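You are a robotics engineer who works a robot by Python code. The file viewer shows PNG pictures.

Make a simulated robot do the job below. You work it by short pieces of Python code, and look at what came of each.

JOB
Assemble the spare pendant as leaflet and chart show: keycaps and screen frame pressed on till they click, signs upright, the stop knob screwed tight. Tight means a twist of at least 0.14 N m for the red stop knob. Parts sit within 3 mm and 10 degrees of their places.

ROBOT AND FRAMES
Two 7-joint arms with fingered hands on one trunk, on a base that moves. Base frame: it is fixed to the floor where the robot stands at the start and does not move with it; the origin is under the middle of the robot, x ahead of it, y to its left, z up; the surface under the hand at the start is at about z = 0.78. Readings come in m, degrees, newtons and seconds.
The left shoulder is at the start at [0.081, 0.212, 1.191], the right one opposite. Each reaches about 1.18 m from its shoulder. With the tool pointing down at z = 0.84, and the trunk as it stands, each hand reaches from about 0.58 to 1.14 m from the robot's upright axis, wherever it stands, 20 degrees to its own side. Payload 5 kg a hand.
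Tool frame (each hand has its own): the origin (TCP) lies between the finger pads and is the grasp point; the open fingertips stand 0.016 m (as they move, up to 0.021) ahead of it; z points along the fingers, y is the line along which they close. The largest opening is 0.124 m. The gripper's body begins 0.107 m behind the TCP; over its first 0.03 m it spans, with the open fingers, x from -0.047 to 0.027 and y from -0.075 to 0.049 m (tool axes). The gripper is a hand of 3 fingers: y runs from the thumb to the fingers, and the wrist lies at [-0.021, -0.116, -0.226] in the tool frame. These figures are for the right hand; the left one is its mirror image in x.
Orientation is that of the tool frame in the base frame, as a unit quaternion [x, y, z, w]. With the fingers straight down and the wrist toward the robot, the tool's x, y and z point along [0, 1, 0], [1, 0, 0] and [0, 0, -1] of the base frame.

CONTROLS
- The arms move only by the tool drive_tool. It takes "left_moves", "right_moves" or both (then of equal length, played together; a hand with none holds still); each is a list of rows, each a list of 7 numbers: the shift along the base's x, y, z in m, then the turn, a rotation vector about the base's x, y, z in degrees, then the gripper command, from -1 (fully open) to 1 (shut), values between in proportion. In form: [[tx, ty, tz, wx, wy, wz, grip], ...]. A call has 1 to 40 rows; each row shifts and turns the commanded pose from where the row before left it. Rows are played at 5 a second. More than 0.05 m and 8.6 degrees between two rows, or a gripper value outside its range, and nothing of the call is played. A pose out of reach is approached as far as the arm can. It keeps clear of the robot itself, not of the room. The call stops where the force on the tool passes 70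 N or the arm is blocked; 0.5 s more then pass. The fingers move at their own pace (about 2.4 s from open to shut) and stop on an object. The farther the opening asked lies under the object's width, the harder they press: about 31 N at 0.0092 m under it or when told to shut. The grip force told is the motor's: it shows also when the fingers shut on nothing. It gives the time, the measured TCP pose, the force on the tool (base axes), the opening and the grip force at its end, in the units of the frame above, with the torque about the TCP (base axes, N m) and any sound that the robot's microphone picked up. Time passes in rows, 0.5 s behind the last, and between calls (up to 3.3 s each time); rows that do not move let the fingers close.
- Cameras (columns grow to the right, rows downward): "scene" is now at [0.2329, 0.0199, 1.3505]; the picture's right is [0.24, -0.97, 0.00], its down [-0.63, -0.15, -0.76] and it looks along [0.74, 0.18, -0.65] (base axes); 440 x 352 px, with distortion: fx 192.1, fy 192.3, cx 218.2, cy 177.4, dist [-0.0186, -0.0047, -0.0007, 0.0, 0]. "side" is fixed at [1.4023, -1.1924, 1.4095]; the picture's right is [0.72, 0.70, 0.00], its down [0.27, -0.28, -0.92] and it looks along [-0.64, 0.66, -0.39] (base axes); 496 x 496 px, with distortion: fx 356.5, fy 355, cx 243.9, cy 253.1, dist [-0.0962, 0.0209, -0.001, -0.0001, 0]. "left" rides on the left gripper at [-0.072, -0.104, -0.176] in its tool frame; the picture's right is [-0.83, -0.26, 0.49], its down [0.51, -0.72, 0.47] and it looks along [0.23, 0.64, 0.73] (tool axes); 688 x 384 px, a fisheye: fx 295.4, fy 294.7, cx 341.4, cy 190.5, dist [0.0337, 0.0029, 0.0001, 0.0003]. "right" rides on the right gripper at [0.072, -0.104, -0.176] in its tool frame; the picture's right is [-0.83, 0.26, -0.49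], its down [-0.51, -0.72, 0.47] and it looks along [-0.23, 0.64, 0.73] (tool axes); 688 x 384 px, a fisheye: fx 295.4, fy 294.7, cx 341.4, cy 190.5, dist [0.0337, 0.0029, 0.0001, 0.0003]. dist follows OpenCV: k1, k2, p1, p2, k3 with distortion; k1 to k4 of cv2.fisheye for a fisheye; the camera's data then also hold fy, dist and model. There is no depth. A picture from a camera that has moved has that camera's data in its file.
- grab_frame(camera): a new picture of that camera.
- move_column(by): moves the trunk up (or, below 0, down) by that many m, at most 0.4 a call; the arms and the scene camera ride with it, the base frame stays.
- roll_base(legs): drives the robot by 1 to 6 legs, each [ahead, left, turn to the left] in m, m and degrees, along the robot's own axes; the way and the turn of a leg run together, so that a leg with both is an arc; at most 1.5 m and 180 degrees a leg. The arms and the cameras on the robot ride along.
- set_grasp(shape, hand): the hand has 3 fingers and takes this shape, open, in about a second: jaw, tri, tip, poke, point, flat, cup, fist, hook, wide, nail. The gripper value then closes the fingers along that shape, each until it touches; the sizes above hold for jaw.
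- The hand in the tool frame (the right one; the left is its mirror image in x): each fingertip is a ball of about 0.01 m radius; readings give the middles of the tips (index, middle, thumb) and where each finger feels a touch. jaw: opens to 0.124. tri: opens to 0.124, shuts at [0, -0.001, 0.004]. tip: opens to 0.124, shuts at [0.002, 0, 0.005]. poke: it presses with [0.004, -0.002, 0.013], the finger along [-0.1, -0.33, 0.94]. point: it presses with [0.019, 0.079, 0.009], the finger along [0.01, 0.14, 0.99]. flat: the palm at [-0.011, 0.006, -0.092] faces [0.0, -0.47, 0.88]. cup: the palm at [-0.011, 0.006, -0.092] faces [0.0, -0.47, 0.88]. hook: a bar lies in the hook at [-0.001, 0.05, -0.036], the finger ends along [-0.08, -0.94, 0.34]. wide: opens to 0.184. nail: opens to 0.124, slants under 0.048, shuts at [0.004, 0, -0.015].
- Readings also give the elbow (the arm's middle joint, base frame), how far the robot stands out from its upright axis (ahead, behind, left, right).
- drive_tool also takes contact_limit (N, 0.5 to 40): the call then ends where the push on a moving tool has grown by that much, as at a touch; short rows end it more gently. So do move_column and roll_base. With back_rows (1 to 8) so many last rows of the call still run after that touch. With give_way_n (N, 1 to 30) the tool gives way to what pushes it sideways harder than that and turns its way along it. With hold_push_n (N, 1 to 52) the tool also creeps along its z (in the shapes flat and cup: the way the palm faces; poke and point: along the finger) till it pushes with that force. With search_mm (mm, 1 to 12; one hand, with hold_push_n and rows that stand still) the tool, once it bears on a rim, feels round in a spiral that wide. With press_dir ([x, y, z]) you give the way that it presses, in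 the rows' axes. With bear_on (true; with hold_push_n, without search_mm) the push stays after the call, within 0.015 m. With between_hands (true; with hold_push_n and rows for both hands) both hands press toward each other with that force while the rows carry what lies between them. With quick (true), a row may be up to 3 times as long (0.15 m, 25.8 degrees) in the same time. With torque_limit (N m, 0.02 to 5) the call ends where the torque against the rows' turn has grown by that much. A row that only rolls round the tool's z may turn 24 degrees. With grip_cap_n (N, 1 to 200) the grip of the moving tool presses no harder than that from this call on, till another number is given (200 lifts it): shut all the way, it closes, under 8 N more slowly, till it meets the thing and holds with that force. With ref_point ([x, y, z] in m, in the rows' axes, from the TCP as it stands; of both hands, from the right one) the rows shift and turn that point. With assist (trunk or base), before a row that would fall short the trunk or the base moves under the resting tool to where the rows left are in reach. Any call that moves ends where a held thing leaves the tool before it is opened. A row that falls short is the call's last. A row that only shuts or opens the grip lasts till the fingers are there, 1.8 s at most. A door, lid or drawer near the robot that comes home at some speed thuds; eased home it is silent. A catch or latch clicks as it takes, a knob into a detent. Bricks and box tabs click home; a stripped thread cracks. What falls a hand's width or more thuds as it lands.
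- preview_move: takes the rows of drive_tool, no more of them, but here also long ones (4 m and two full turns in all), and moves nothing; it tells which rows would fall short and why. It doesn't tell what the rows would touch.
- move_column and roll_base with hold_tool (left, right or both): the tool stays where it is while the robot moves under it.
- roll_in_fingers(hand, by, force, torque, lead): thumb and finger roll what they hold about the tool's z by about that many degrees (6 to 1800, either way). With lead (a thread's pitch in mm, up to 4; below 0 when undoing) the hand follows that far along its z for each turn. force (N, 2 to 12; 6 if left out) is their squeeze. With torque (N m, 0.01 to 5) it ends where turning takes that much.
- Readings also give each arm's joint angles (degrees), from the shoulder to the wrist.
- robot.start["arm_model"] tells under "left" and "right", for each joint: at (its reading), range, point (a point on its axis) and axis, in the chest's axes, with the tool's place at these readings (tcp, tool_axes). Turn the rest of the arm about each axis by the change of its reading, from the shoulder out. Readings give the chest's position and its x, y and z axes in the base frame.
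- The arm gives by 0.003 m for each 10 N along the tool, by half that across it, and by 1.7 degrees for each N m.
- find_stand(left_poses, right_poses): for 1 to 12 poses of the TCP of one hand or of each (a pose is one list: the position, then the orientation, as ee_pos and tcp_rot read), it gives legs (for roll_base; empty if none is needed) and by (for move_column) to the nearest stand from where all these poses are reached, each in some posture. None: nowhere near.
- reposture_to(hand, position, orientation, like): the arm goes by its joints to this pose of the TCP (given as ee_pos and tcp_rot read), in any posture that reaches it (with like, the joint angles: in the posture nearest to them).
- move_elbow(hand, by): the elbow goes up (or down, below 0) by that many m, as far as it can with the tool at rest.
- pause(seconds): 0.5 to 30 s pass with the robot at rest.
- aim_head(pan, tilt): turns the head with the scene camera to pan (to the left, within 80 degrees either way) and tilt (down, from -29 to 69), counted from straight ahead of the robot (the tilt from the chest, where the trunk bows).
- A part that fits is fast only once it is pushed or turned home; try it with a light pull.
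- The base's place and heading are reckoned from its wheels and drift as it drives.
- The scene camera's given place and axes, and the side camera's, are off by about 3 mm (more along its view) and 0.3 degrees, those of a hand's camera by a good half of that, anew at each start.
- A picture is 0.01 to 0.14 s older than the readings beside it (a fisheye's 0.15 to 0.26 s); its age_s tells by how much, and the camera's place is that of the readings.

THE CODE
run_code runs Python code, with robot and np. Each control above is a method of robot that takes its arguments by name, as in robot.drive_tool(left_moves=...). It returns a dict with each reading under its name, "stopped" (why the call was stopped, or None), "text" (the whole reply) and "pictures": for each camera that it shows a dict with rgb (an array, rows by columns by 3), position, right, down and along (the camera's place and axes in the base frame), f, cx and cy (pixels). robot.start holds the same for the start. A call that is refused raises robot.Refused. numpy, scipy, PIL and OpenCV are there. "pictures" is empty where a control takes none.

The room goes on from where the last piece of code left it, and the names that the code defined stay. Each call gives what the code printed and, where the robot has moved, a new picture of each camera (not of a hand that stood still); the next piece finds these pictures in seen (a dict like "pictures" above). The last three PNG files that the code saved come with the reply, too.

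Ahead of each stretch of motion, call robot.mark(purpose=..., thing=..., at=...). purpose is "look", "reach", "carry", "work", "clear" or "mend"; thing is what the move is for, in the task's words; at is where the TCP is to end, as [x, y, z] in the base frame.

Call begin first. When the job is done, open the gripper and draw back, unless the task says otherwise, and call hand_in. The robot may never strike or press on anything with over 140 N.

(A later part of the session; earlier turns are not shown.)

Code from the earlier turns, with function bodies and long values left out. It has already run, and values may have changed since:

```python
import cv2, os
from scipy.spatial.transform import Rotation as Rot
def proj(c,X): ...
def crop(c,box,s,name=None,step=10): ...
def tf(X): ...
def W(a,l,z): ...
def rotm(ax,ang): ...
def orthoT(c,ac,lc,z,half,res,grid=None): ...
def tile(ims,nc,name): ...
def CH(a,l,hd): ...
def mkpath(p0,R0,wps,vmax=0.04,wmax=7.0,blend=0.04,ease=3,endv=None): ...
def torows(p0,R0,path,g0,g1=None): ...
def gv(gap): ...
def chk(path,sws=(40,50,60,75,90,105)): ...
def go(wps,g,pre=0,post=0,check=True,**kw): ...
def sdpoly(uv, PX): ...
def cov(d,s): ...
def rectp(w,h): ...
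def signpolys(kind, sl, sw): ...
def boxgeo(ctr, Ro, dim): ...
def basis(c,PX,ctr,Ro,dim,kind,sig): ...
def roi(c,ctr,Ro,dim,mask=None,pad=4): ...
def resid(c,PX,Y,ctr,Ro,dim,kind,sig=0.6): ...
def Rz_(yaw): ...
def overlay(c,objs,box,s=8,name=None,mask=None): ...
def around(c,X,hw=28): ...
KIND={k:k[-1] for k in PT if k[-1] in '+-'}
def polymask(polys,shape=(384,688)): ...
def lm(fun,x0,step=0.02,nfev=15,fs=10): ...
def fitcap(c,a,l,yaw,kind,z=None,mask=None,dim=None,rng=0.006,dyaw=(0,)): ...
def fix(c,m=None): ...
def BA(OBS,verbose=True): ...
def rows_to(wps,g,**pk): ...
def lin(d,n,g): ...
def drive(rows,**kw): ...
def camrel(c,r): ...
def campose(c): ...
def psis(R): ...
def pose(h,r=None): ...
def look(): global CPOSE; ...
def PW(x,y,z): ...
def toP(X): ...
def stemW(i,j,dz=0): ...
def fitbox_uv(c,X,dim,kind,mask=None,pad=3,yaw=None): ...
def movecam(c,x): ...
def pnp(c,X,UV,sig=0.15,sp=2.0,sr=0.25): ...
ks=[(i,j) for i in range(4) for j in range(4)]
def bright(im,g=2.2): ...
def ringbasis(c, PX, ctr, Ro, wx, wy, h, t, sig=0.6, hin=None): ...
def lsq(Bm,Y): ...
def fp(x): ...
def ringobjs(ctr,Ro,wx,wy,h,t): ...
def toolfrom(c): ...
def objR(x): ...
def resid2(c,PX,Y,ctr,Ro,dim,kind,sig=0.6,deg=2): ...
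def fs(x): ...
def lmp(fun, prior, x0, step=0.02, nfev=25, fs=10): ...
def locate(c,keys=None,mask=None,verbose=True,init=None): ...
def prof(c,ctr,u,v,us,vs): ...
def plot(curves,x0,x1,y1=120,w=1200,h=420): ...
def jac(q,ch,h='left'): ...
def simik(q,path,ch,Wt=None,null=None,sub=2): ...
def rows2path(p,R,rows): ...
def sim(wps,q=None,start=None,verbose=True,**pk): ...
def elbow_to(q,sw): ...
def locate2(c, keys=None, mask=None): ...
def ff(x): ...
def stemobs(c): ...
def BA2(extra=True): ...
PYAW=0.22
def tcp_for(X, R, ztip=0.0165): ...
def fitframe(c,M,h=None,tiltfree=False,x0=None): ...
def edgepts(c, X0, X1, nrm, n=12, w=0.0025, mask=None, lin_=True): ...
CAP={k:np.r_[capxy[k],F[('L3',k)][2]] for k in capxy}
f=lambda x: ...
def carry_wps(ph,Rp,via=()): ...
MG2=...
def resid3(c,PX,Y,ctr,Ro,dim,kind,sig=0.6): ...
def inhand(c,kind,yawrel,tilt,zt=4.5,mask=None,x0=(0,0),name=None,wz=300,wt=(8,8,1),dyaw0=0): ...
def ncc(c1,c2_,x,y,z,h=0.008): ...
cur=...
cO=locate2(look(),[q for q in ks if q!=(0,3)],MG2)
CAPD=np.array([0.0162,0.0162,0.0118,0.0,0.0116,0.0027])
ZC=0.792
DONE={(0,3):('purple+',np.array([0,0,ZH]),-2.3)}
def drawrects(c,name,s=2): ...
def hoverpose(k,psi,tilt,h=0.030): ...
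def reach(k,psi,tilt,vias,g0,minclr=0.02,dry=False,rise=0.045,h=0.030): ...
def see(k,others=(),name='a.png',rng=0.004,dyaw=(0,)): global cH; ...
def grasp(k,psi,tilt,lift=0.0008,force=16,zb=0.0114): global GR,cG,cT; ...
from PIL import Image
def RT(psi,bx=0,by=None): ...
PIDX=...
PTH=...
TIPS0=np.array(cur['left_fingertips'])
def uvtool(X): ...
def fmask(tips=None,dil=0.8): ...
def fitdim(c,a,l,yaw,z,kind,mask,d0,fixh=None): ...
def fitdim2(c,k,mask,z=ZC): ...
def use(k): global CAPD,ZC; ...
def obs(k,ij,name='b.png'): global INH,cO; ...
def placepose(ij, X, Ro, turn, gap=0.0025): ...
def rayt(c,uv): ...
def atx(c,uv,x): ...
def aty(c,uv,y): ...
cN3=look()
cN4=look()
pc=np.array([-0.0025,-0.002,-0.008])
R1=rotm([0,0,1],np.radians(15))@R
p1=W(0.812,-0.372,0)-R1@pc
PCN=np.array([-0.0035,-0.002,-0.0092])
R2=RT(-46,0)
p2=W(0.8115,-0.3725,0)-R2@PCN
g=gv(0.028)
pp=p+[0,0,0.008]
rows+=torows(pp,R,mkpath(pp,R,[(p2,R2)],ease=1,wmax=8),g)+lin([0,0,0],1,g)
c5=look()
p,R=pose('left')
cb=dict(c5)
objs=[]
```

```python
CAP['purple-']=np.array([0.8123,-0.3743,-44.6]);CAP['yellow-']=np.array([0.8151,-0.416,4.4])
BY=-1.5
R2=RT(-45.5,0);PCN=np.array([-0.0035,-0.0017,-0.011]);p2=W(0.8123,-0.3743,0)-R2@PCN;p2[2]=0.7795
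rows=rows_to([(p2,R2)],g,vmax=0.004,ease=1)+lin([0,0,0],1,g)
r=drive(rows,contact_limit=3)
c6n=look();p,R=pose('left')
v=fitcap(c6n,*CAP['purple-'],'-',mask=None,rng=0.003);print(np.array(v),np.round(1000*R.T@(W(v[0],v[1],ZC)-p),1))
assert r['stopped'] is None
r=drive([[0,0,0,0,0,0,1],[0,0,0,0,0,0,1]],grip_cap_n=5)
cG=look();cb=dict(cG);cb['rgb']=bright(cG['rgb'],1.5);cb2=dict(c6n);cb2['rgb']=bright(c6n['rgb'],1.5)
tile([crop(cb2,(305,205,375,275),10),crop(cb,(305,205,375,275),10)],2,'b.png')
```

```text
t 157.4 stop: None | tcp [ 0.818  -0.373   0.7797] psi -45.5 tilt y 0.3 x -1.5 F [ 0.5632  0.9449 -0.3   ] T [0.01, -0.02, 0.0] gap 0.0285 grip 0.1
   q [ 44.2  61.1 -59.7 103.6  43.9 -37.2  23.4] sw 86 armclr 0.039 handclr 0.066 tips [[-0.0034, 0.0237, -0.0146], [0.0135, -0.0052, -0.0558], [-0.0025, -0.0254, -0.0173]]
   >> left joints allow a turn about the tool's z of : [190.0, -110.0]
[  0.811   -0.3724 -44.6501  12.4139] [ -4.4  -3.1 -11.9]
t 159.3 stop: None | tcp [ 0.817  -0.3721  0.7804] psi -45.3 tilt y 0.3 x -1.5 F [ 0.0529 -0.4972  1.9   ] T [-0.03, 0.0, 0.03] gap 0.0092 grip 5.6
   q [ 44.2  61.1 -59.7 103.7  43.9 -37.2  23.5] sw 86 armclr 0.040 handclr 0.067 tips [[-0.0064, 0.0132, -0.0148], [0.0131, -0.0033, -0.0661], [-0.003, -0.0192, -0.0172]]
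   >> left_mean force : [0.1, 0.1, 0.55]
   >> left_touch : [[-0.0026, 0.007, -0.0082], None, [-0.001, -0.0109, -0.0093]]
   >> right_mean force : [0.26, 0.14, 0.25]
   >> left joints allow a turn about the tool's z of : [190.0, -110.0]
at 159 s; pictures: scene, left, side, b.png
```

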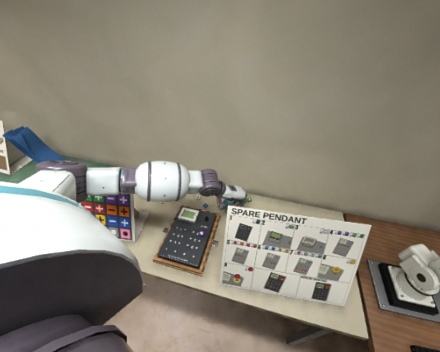

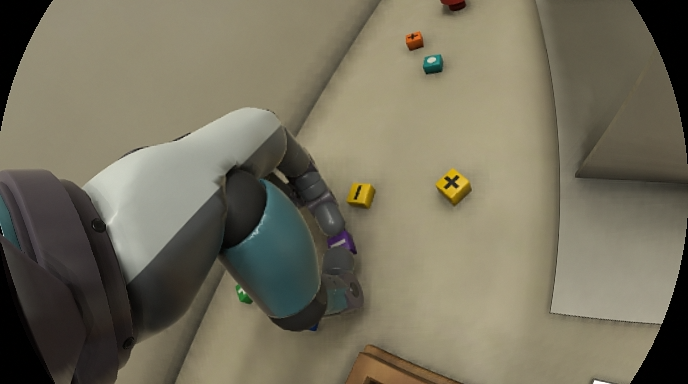

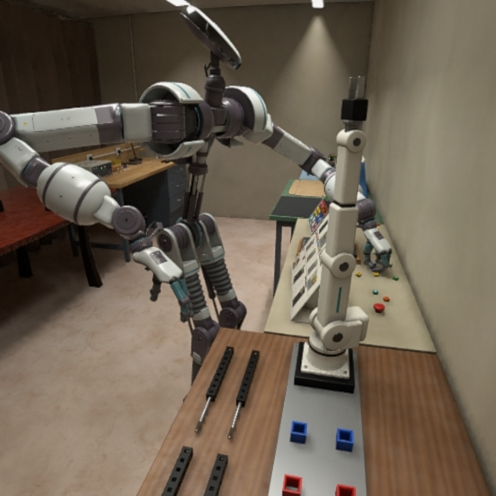

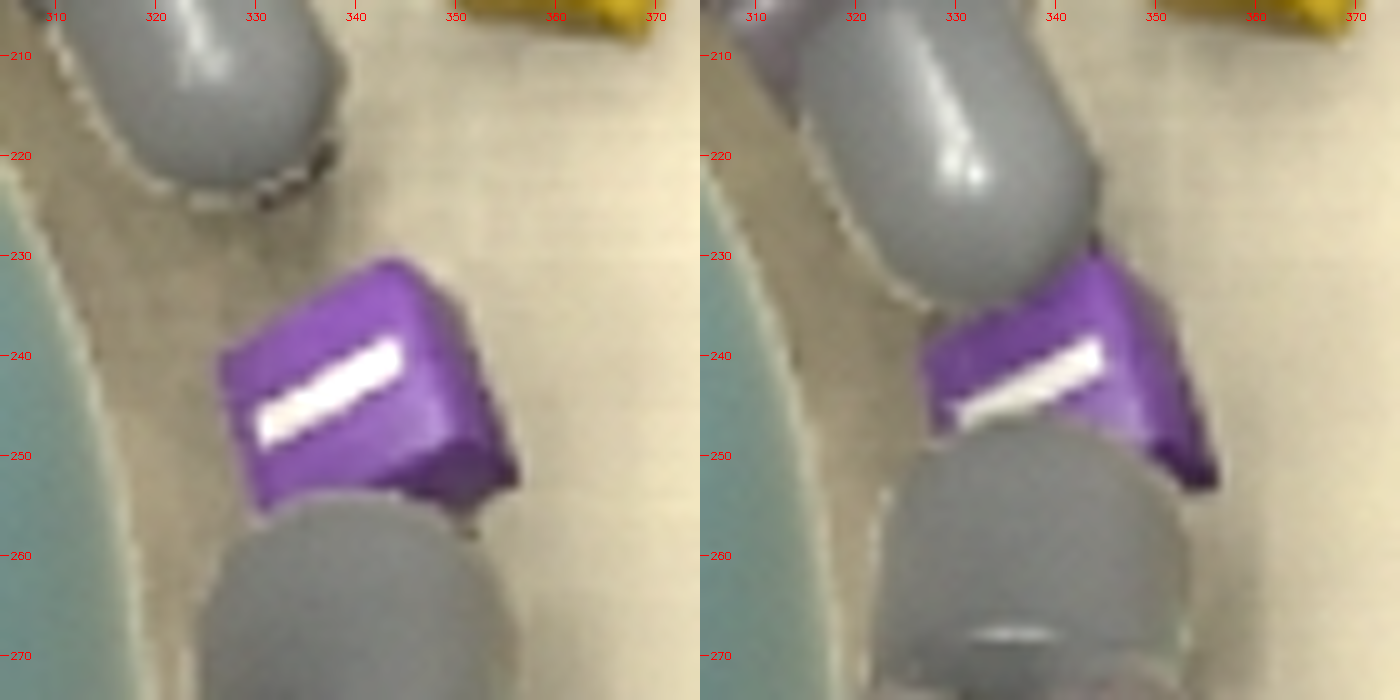

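```python
def inhand(c,kind,Rrel,zt,mask,x0=(0,0),name=None,wz=300,wt=(8,8,1),dyaw0=0):
    p,R=toolfrom(c)
    def geo(x): return p+R@np.array(x[:3])/1000,R@Rot.from_rotvec(np.radians([x[5],x[4],0])).as_matrix()@Rrel@rotm([0,0,1],np.radians(x[3]))
    x=np.array([x0[0],x0[1],zt,dyaw0,0,0.])
    for it in range(2):
        PX,Y=roi(c,*geo(x),CAPD,mask,pad=3);w=(100,100,1) if it==0 else wt
        x,e=lmp(lambda x:resid3(c,PX,Y,*geo(x),CAPD,kind),lambda x:[(x[2]-zt)*wz,x[4]*w[0],x[5]*w[1],x[3]*w[2]],x,nfev=15)
    X,Ro=geo(x)
    if name:
        cb=dict(c);cb['rgb']=bright(c['rgb'],1.5);u=np.round(proj(c,X)).astype(int);bx=(u[0]-22,u[1]-26,u[0]+28,u[1]+24);tile([overlay(cb,[(X,Ro,CAPD,kind)],bx,11,None,mask),crop(cb,bx,11)],2,name)
    return x,e,X,Ro
FP={'tip':(PIDX,PTH,TIPS0)}
FP['nail']=(np.array([(290,170),(325,170),(336,203),(341,214),(344.5,222),(344.5,229),(341,231),(337,233.7),(332,235),(327.5,236.3),(323,232),(318,225),(314,217),(305,210),(290,205)]),
            np.array([(290,205),(312,222),(317,255),(321,280),(322,258),(324.5,252),(329,247.7),(335,246),(341,246.5),(347,248.7),(351,252.5),(353.5,258),(354,272),(362,280),(365,300),(340,320),(290,320)]),np.array(cur['left_fingertips']))
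MFAR=MG2.copy()
def fmask(tips=None,dil=0.8,shape=None):
    shape=cur['left_shape'] if shape is None else shape
    tips=np.array(cur['left_fingertips']) if tips is None else np.array(tips)
    PI_,PT_,T0=FP[shape];m=np.zeros((384,688),bool)
    for poly,i in((PI_,0),(PT_,2)):
        P=(poly+uvtool(tips[i])-uvtool(T0[i])).astype(np.float32)
        big=np.zeros((384*4,688*4),np.uint8);cv2.fillPoly(big,[np.round((P+0.5)*4-0.5).astype(np.int32)],1)
        k=int(round(dil*4));big=cv2.dilate(big,cv2.getStructuringElement(cv2.MORPH_ELLIPSE,(2*k+1,2*k+1)))
        m|=cv2.resize(big.astype(np.float32),(688,384),interpolation=cv2.INTER_AREA)>0.5
    far=np.ones((384,688),bool);far[205:285,318:375]=False
    body=np.zeros((384,688),np.uint8);cv2.fillPoly(body,[np.array([(0,150),(240,100),(280,105),(300,150),(318,222),(323,280),(365,285),(368,315),(300,335),(200,384),(0,384)])],1)
    return m|(MFAR&far)|(body>0)
print(cur['left_shape'])
p,R=toolfrom(cG)
GR=dict(k='purple-',Rrel=R.T@Rz_(-44.6),zt=1000*(p[2]-0.7903),x=np.array([-4,-2,0,0,0,0.]))
def inh(c,name='b.png',**kw):
    x,e,X,Ro=inhand(c,KIND[GR['k']],GR['Rrel'],GR['zt'],fmask(),x0=GR['x'][:2],dyaw0=GR['x'][3],name=name,**kw);print('inhand',np.round(x,2),'e %.1f'%e);return x,e,X,Ro
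x,e,X,Ro=inh(cG,'a.png');GR['x']=x
robot.mark(purpose='carry',thing='purple minus keycap',at=stemW(0,2,-0.002).tolist())
r=drive([[0,0,0.004,0,0,0,1],[0,0,0.008,0,0,0,1]])
cL1=look();x,e,X,Ro=inh(cL1)
```

```text
nail
inhand [ -4.08  -2.18 -10.65  -2.64   1.01  -1.35] e 6.0
t 160.2 stop: None | tcp [ 0.8166 -0.3721  0.792 ] psi -45.3 tilt y 0.3 x -1.5 F [ 0.0017 -0.5831 -0.6   ] T [0.0, 0.0, 0.01] gap 0.0091 grip 4.5
   q [ 44.7  61.6 -59.3 104.7  44.5 -38.2  23.5] sw 86 armclr 0.045 handclr 0.063 tips [[-0.0064, 0.0132, -0.0148], [0.0133, -0.0031, -0.069], [-0.0031, -0.0188, -0.0162]]
   >> left_touch : [[-0.0018, 0.0053, -0.008], None, [-0.0006, -0.0113, -0.0088]]
   >> left joints allow a turn about the tool's z of : [190.0, -110.0]
inhand [ -3.94  -2.51 -10.65  -2.13   2.04  -1.32] e 6.3
at 160 s; pictures: scene, left, side, a.png, b.png
```

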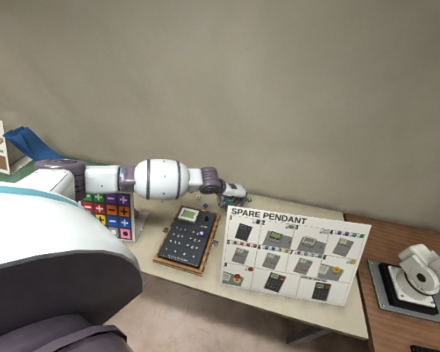

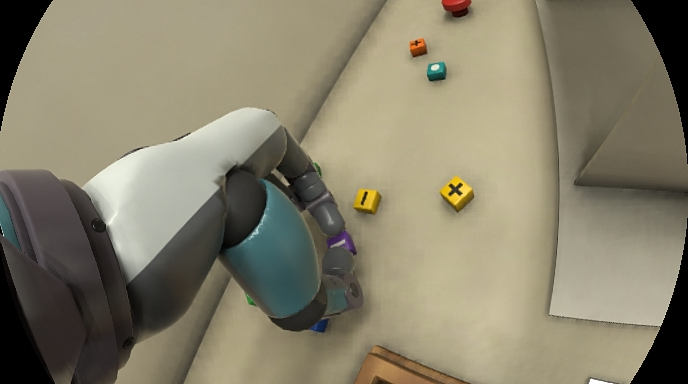

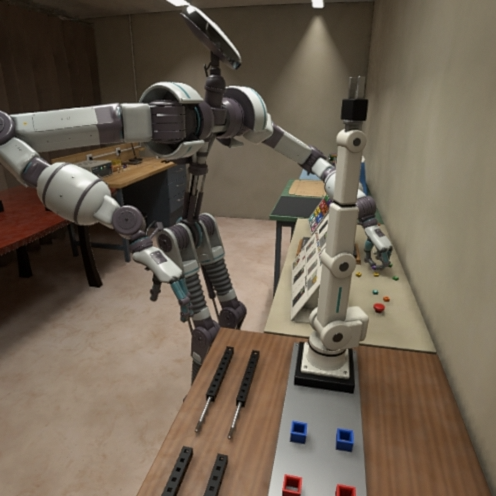

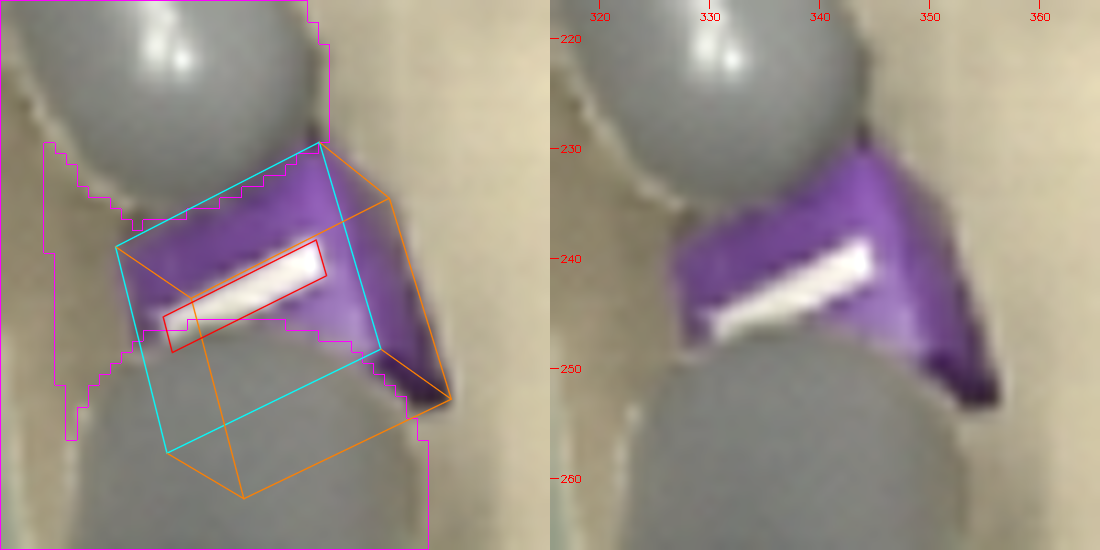

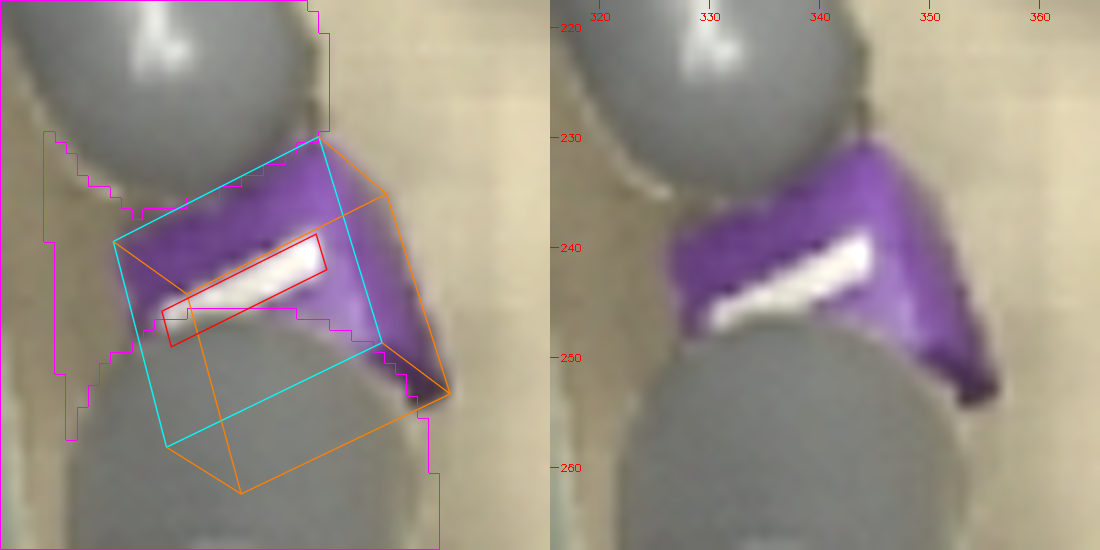

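```python
cb=dict(cL1);cb['rgb']=bright(cL1['rgb'],1.8)
crop(cb,(250,105,370,245),7,'a.png')
for uv in ((322,200),(312,183),(303,165),(292,150)):
    print(uv,[atx(cL1,uv,x) for x in(-7,-5,-3,-1)])
c_=locate2(cN3,[q for q in ks if q!=(0,3)],MG2)
for z in(0.832,):
    Image.fromarray(bright(orthoT(c_,0.68,-0.235,z,0.065,0.00015,0.01),1.2)).save('b.png')
```

```text
(322, 200) [array([ -7. ,  30.4, -21.9]), array([ -5. ,  34.7, -17.2]), array([ -3. ,  38.9, -12.4]), array([-1. , 43.1, -7.6])]
(312, 183) [array([ -7. ,  42. , -31.1]), array([ -5. ,  46.5, -26.6]), array([ -3. ,  51.1, -22.1]), array([ -1. ,  55.7, -17.6])]
(303, 165) [array([ -7. ,  56.4, -38.3]), array([ -5. ,  61.4, -34. ]), array([ -3. ,  66.4, -29.7]), array([ -1. ,  71.4, -25.4])]
(292, 150) [array([ -7. ,  63.8, -50.5]), array([ -5. ,  69. , -46.5]), array([ -3. ,  74.2, -42.6]), array([ -1. ,  79.5, -38.7])]
pnp n 8 shift [-0.2366 -0.9467 -1.0514] rot [-0.015   0.1336  0.124 ] err med 0.09 max 2.33
at 160 s; pictures: a.png, b.png
```

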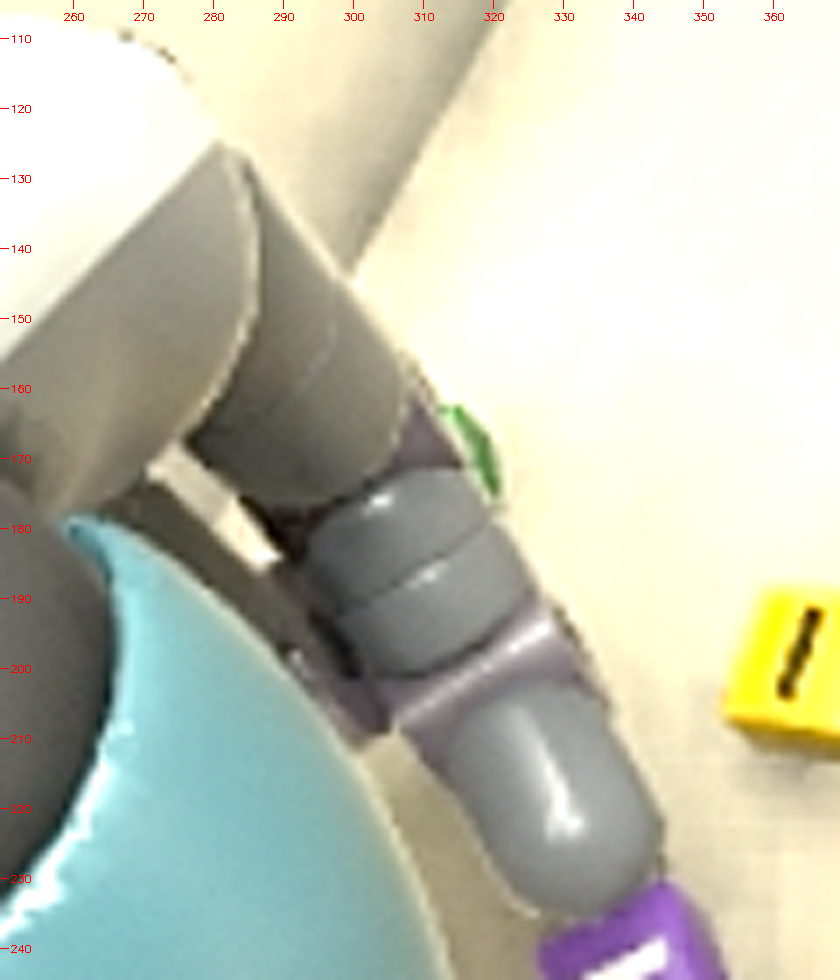

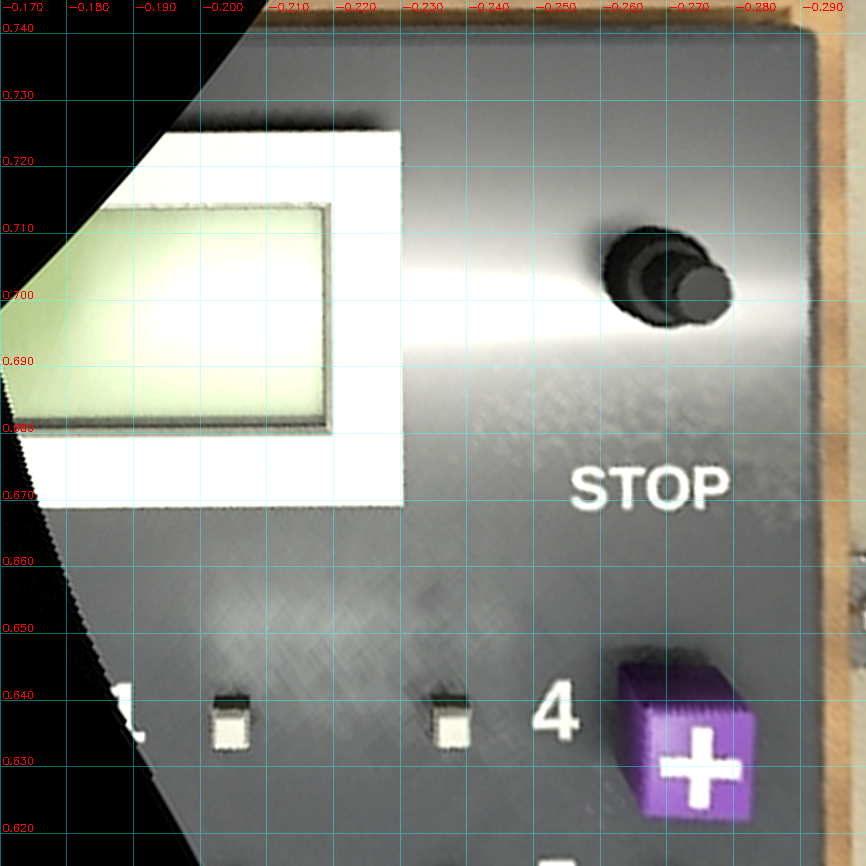

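```python
def obs(ij,name='b.png'):
    global cO,INH
    m=fmask()
    cO=locate2(look(),[q for q in ks if q!=ij and q not in DONE],m);p,R=toolfrom(cO)
    x,e,X,Ro=inh(cO,name)
    tgt=stemW(*ij);Rp_=Rz_(PYAW);top=1000*Rp_.T@(X-tgt);bot=1000*Rp_.T@(X-Ro[:,2]*CAPD[2]-tgt)
    ang=Rot.from_matrix(Rp_.T@Ro).as_euler('xyz',degrees=True)
    print('tcp',tf(p),psis(R),'\n   top',np.round(top,2),'bottom',np.round(bot,2),'ang',np.round(ang,1))
    INH=(top,bot,ang);return top,bot,ang
GR['x']=x
p,R=pose('left')
Rp=RT(-2.5,0,-3);php=stemW(0,2,0.005)-Rp@(R.T@(X-Ro[:,2]*0.010-p));print(tf(php))
wps=[(p+[0,0,0.045],R),(W(0.77,-0.32,0.860),RT(-45,0)),(W(0.675,-0.24,0.858),RT(-28,0)),(np.r_[php[:2],0.852],Rp),(php,Rp)]
q,s_,cl=sim(wps,vmax=0.03);assert cl>0.02
rows=rows_to(wps,1,vmax=0.03)+lin([0,0,0],2,1)
r=drive(rows)
if r['stopped'] is None: obs((0,2))
```

```text
[ 0.6314 -0.2363  0.8271]
rows 16 arm 0.049(chart,row 0) hand 0.039(leaf,row 2) jointmargin 6(j4) maxdq 10 min|q6| 38 sw_end 107 qend [ 21.  81. -57. 135.   1. -65.  98.]
t 163.8 stop: None | tcp [ 0.6309 -0.2331  0.8264] psi -2.6 tilt y -0.1 x -2.6 F [-0.9927 -0.6888  0.4   ] T [0.0, -0.04, -0.01] gap 0.0091 grip 4.8
   q [ 20.1  81.  -56.5 135.5   1.  -64.2  98.1] sw 107 armclr 0.151 handclr 0.087 tips [[-0.0064, 0.0132, -0.0148], [0.0133, -0.0031, -0.069], [-0.002, -0.0192, -0.0157]]
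   >> left_mean force : [-0.21, -0.1, -0.37]
   >> left_touch : [[-0.0022, 0.0069, -0.0082], None, [-0.0004, -0.0107, -0.0086]]
   >> right_mean force : [-0.09, -0.45, -0.05]
   >> left joints allow a turn about the tool's z of : [50.0, -90.0]
pnp n 7 shift [-0.3641 -0.748   1.1991] rot [-0.0471  0.2263 -0.0522] err med 0.18 max 0.33
inhand [ -3.74  -2.93 -10.65  -2.95   3.58   1.45] e 5.7
tcp [ 0.6301 -0.2363  0.8271] [-2.6558 -0.0116 -2.4609] 
   top [-2.09 -0.07 14.99] bottom [-2.16  0.51  5.01] ang [ 3.3  0.7 -4.9]
at 164 s; pictures: scene, left, side, b.png
```

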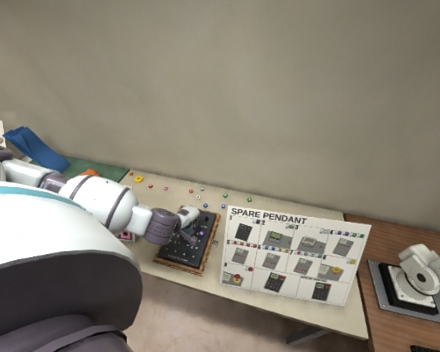

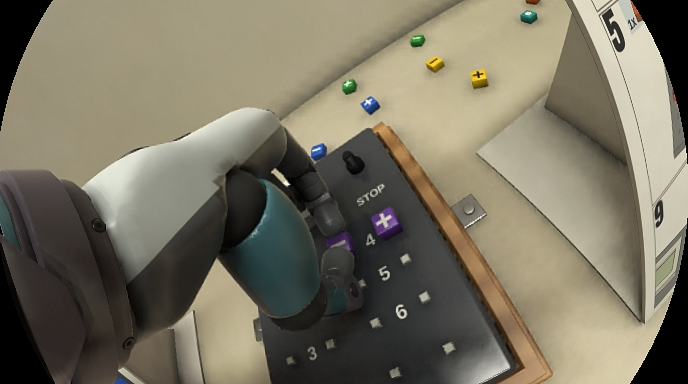

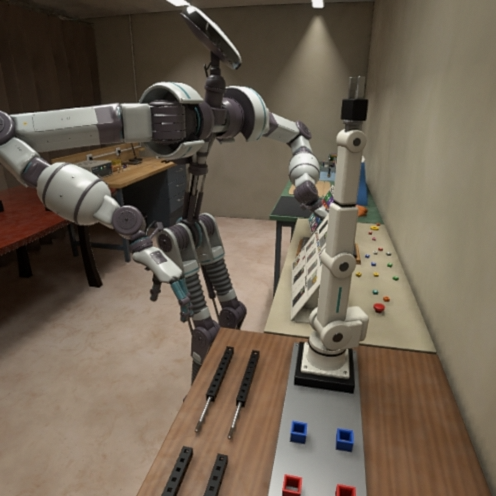

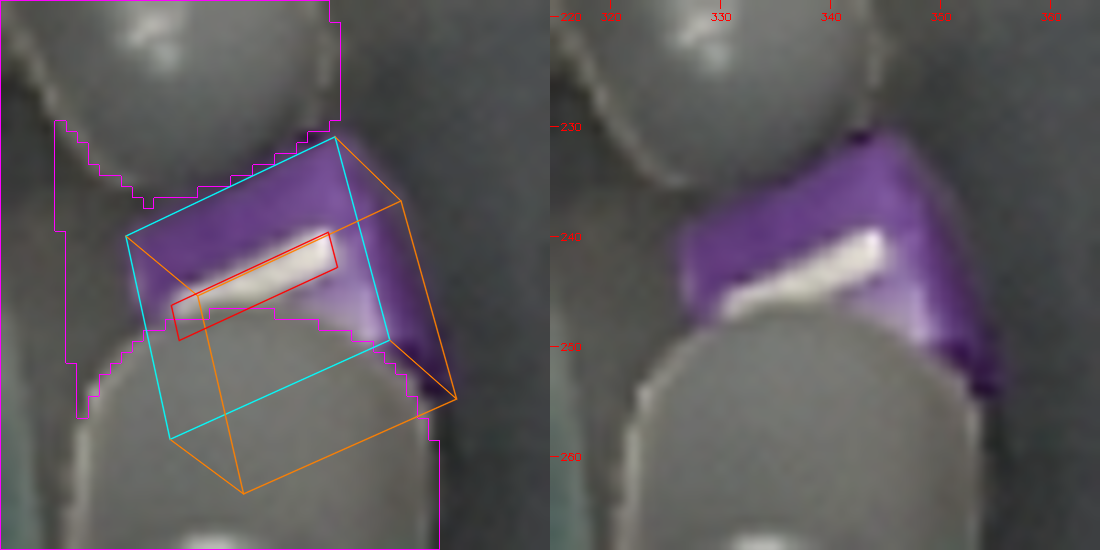

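```python
GR['zt']=-10.0
d=W(0.0017,-0.0004,-0.0028)
r=drive(lin(d,2,1),contact_limit=3)
obs((0,2))
```

```text
t 164.5 stop: None | tcp [ 0.6326 -0.2351  0.8229] psi -2.6 tilt y -0.1 x -2.6 F [-0.7549  0.1007  0.2   ] T [0.02, -0.02, -0.07] gap 0.0091 grip 5.2
   q [ 20.3  80.6 -56.4 135.    1.1 -64.1  97.8] sw 107 armclr 0.148 handclr 0.083 tips [[-0.0064, 0.0132, -0.0148], [0.0133, -0.0031, -0.069], [-0.002, -0.0192, -0.0157]]
   >> left_touch : [[-0.0024, 0.0054, -0.0083], None, [-0.0014, -0.0106, -0.0089]]
   >> left joints allow a turn about the tool's z of : [50.0, -90.0]
pnp n 7 shift [-0.7672 -1.1914  1.8021] rot [-0.0476  0.1233 -0.0301] err med 0.07 max 0.43
inhand [ -3.51  -2.55 -10.    -3.12   3.29   0.67] e 5.7
tcp [ 0.6312 -0.2367  0.8254] [-2.6772 -0.0782 -2.4884] 
   top [-0.65 -0.28 12.64] bottom [-0.58  0.23  2.66] ang [ 3.  -0.1 -5.1]
at 165 s; pictures: scene, side, b.png
```

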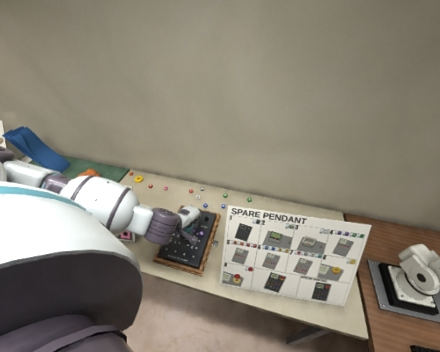

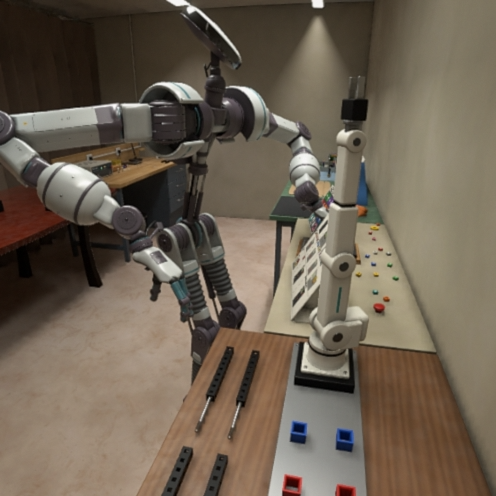

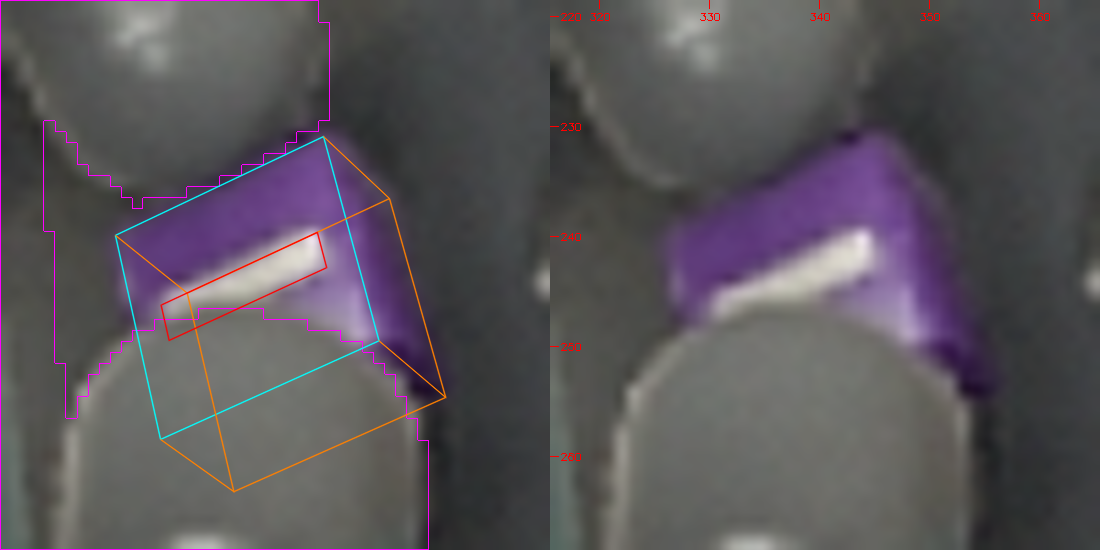

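```python
r=drive(lin(W(0.0003,0,-0.001),1,1)+lin([0,0,-0.008],8,1),contact_limit=3)
obs((0,2))
```

```text
t 165.7 stop: stopped in row 3 (left hand): the force on the tool changed by as much as was asked; the commanded pose now lies on the row's line, as far along as the tool got | tcp [ 0.6345 -0.2347  0.8246] psi -2.6 tilt y -0.1 x -2.6 F [-0.4096 -0.6872  0.4   ] T [-0.03, 0.0, 0.0] gap 0.0092 grip 5.1
   q [ 20.3  80.6 -56.4 134.9   1.2 -64.   97.7] sw 107 armclr 0.148 handclr 0.083 tips [[-0.0064, 0.0132, -0.0148], [0.0133, -0.0031, -0.069], [-0.002, -0.0189, -0.0173]]
   >> left_touch : [[-0.0023, 0.0062, -0.0084], None, [-0.0012, -0.011, -0.009]]
   >> left joints allow a turn about the tool's z of : [50.0, -90.0]
   >> stopped in row 3 (left hand) : the force on the tool changed by as much as was asked; the commanded pose now lies on the row's line, as far along as the tool got
pnp n 6 shift [-0.2827 -0.778   0.4147] rot [ 0.1105  0.1685 -0.0991] err med 0.09 max 0.44
inhand [ -3.43  -2.33 -10.    -4.25   0.48   0.53] e 5.9
tcp [ 0.6338 -0.2367  0.8238] [-2.7837  0.0342 -2.611 ] 
   top [ 2.19 -0.24 11.13] bottom [ 2.28 -0.2   1.13] ang [ 0.3 -0.5 -6.5]
at 166 s; pictures: scene, side, b.png
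```

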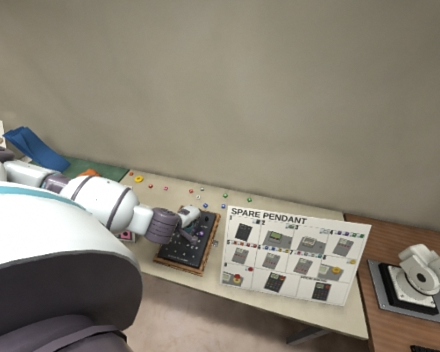

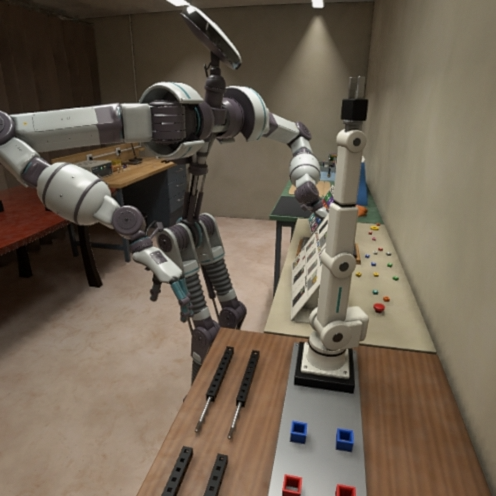

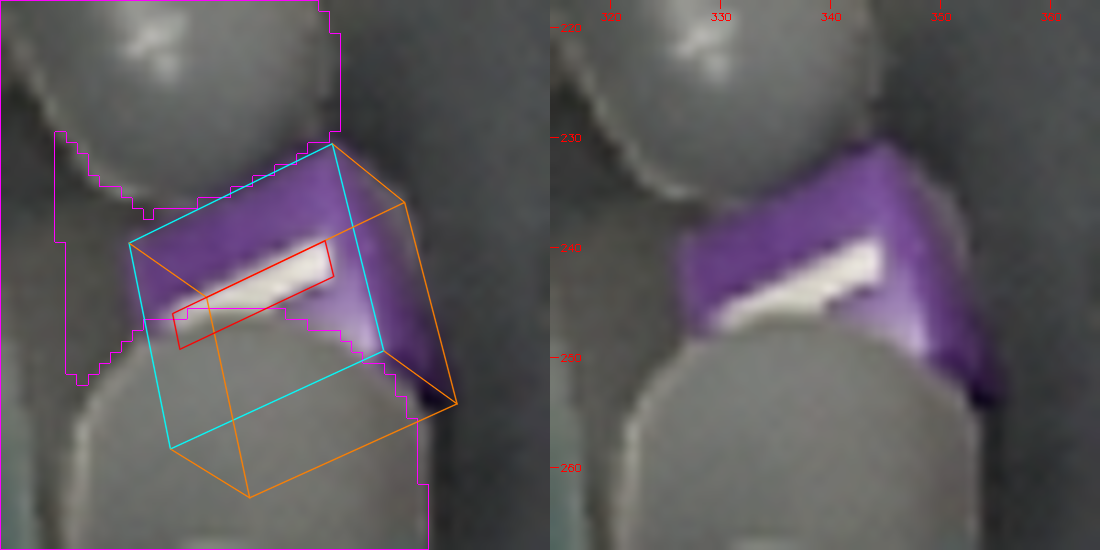

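```python
rows=lin(W(-0.002,0,0),2,1)+lin([0,0,-0.007],10,1)
r=drive(rows,contact_limit=4)
obs((0,2))
```

```text
t 168.4 stop: stopped in row 11 (left hand): the force on the tool changed by as much as was asked; the commanded pose now lies on the row's line, as far along as the tool got | tcp [ 0.6313 -0.2346  0.8197] psi -2.6 tilt y -0.1 x -2.6 F [-0.2924  0.2907  1.4   ] T [-0.05, -0.03, -0.03] gap 0.0093 grip 4.8
   q [ 19.9  80.4 -56.5 134.7   0.6 -64.   98. ] sw 107 armclr 0.148 handclr 0.083 tips [[-0.0064, 0.0132, -0.0148], [0.0133, -0.0031, -0.069], [-0.002, -0.0189, -0.0173]]
   >> left_touch : [[-0.0033, 0.0061, -0.008], None, [0.0001, -0.011, -0.0078]]
   >> left joints allow a turn about the tool's z of : [50.0, -90.0]
   >> stopped in row 11 (left hand) : the force on the tool changed by as much as was asked; the commanded pose now lies on the row's line, as far along as the tool got
pnp n 7 shift [ 1.1707 -1.5673 -1.9741] rot [-0.1181  0.1335  0.0339] err med 0.10 max 0.37
inhand [ -3.56  -2.45 -10.    -3.93   0.63   1.66] e 4.5
tcp [ 0.6315 -0.2362  0.82  ] [-2.6955 -0.0599 -2.5886] 
   top [-0.22  0.19  7.28] bottom [-0.33  0.25 -2.72] ang [ 0.3  0.7 -6.1]
at 168 s; pictures: scene, left, side, b.png
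```

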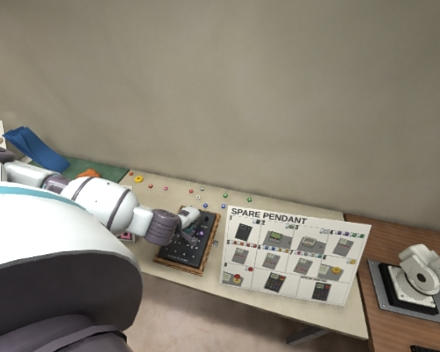

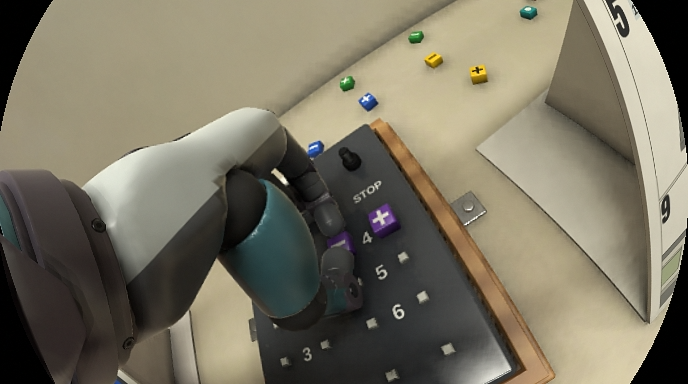

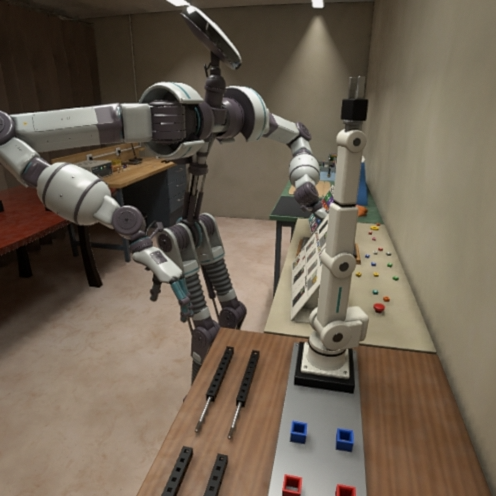

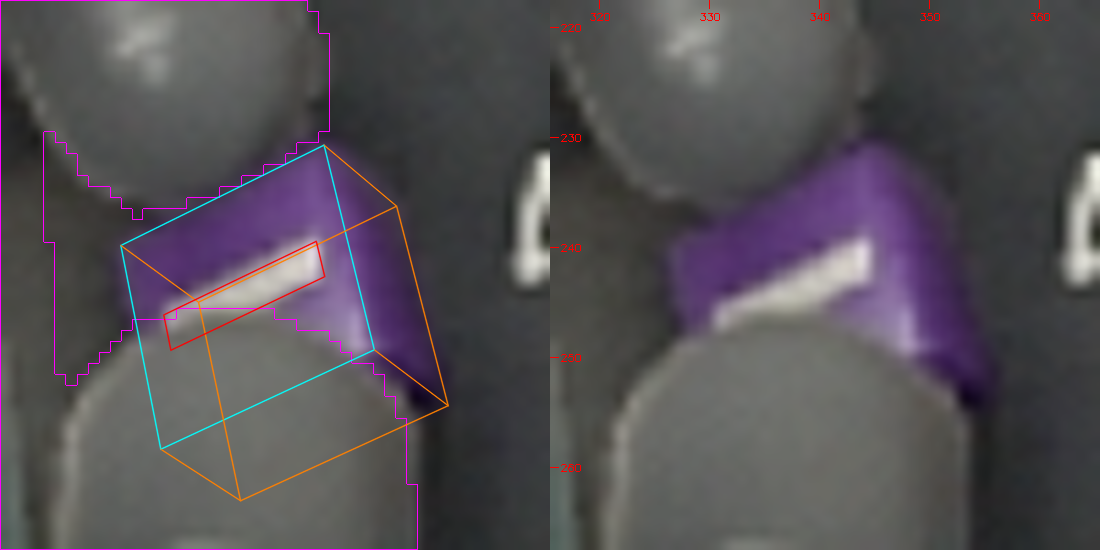

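```python
p,R=pose('left')
robot.mark(purpose='work',thing='purple minus keycap',at=(p-[0,0,0.001]).tolist())
pc=R@np.array([-0.0035,-0.0024,-0.01]);dd=pc-rotm([0,0,1],np.radians(3))@pc
rows=[[float(dd[0]),float(dd[1]),0,0,0,3,1]]+lin([0,0,-0.021],14,1)
r=drive(rows,grip_cap_n=25,contact_limit=33)
print(r['text'][-600:])
obs((0,2))
```

```text
t 171.7 stop: stopped in row 14 (left hand): the force on the tool changed by as much as was asked; the commanded pose now lies on the row's line, as far along as the tool got | tcp [ 0.6319 -0.2338  0.8198] psi 0.4 tilt y -0.2 x -2.6 F [-0.3716 -1.9905  4.4   ] T [-0.05, 0.08, 0.02] gap 0.0079 grip 25.0
   q [ 19.6  79.3 -55.7 134.8   1.1 -66.7  99.5] sw 105 armclr 0.143 handclr 0.077 tips [[-0.0065, 0.0119, -0.0142], [0.0125, -0.0034, -0.0706], [-0.0019, -0.0185, -0.0164]]
   >> left_touch : [[-0.0002, 0.0047, -0.0066], None, [0.0017, -0.0124, -0.0059]]
   >> left joints allow a turn about the tool's z of : [50.0, -90.0]
   >> heard : snap
   >> stopped in row 14 (left hand) : the force on the tool changed by as much as was asked; the commanded pose now lies on the row's line, as far along as the tool got
.9, 141.7, -164.4, 34.3, -125.0]
right_elbow: [0.2237, -0.9592, 1.3347]
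left joints allow a turn about the tool's z of: [50.0, -90.0]
trunk travel left (down, up): [-0.536, 0.027]
robot x, y, heading: [0.3416, -0.3153, 10.8]
stands out: [0.466, 0.325, 0.761, 0.708]
chest position: [0.3443, -0.3125, 1.3577]
chest axes: [[0.9574, 0.1786, -0.2267], [-0.1832, 0.9831, 0.0006], [0.223, 0.041, 0.974]]
head pan, tilt: [36.0, 44.0]
heard: snap
stopped in row 14 (left hand): the force on the tool changed by as much as was asked; the commanded pose now lies on the row's line, as far along as the tool got
pnp n 6 shift [-0.5568 -1.0394 -0.0363] rot [ 0.0773  0.0875 -0.1241] err med 0.10 max 0.21
inhand [ -3.14  -2.86 -10.     0.18  -0.19  -0.34] e 5.0
tcp [ 0.6314 -0.2367  0.8193] [ 0.3235 -0.0094 -2.6312] 
   top [-0.56 -0.08  6.55] bottom [-0.32 -0.16 -3.45] ang [-0.5 -1.4  1. ]
at 172 s; pictures: scene, left, side, b.png
```

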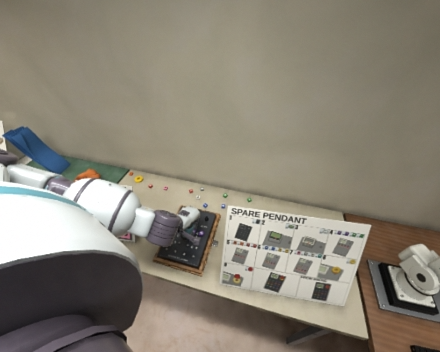

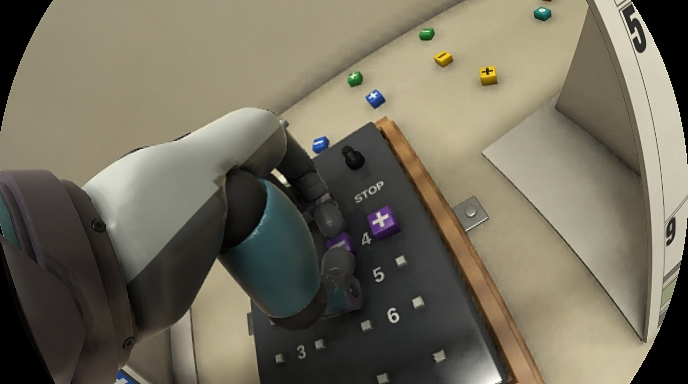

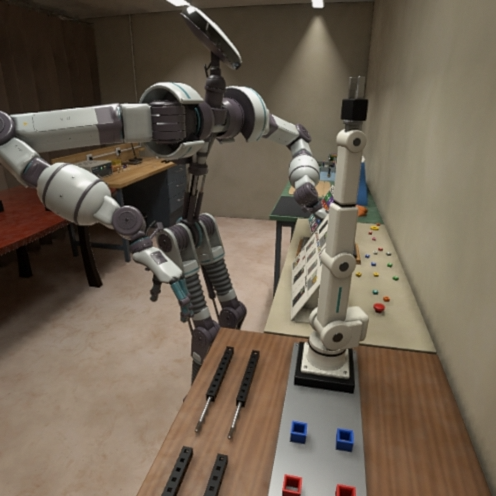

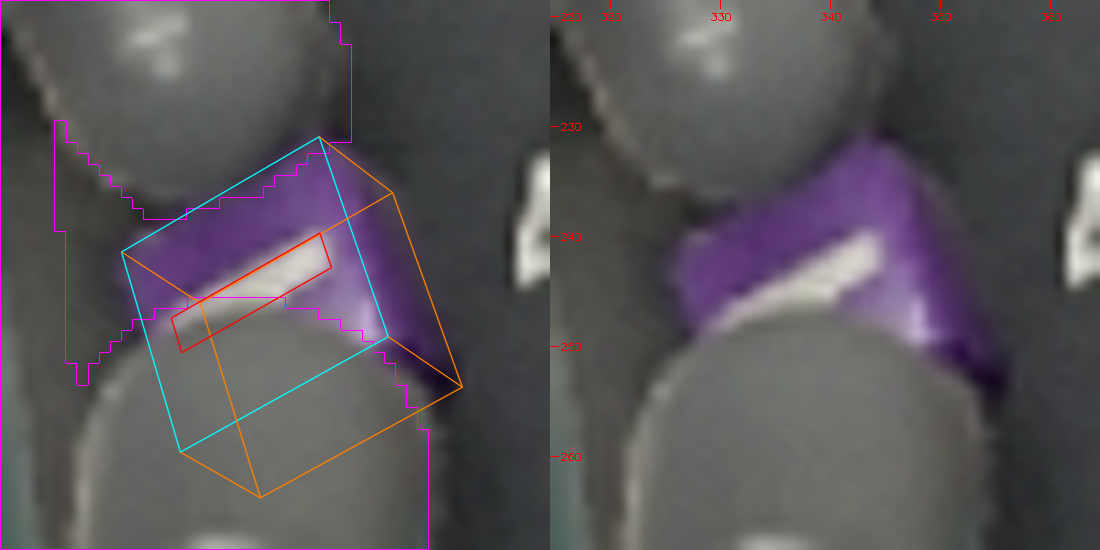

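```python
r=drive(lin([0,0,0.003],2,1)+lin([0,0,0],2,1),grip_cap_n=10)
obs((0,2))
DONE[(0,2)]=('purple-',np.array([0,0,0.0064]),0)
```

```text
t 172.8 stop: None | tcp [ 0.6319 -0.2333  0.8202] psi 0.4 tilt y -0.1 x -2.7 F [ 0.195  -2.2118 -0.1   ] T [0.02, 0.02, 0.04] gap 0.0072 grip 10.4
   q [ 19.5  79.4 -55.8 134.9   1.  -66.8  99.6] sw 106 armclr 0.145 handclr 0.078 tips [[-0.0065, 0.0119, -0.0142], [0.0122, -0.0023, -0.0708], [-0.0032, -0.0194, -0.0167]]
   >> left_mean force : [2.02, -1.63, -0.48]
   >> left_touch : [[-0.0034, 0.006, -0.007], None, [0.0007, -0.0104, -0.0054]]
   >> right_mean force : [0.23, 0.05, -0.27]
   >> left joints allow a turn about the tool's z of : [50.0, -90.0]
pnp n 6 shift [-0.8954 -0.7061 -0.1155] rot [ 0.0106  0.0453 -0.1689] err med 0.06 max 0.17
inhand [ -3.86  -2.72 -10.    -0.9   -0.39  -0.24] e 4.1
tcp [ 0.6313 -0.2361  0.8196] [ 0.2879 -0.0665 -2.7164] 
   top [-0.52 -0.2   6.87] bottom [-0.28 -0.33 -3.13] ang [-0.7 -1.4 -0.1]
at 173 s; pictures: scene, side, b.png
```

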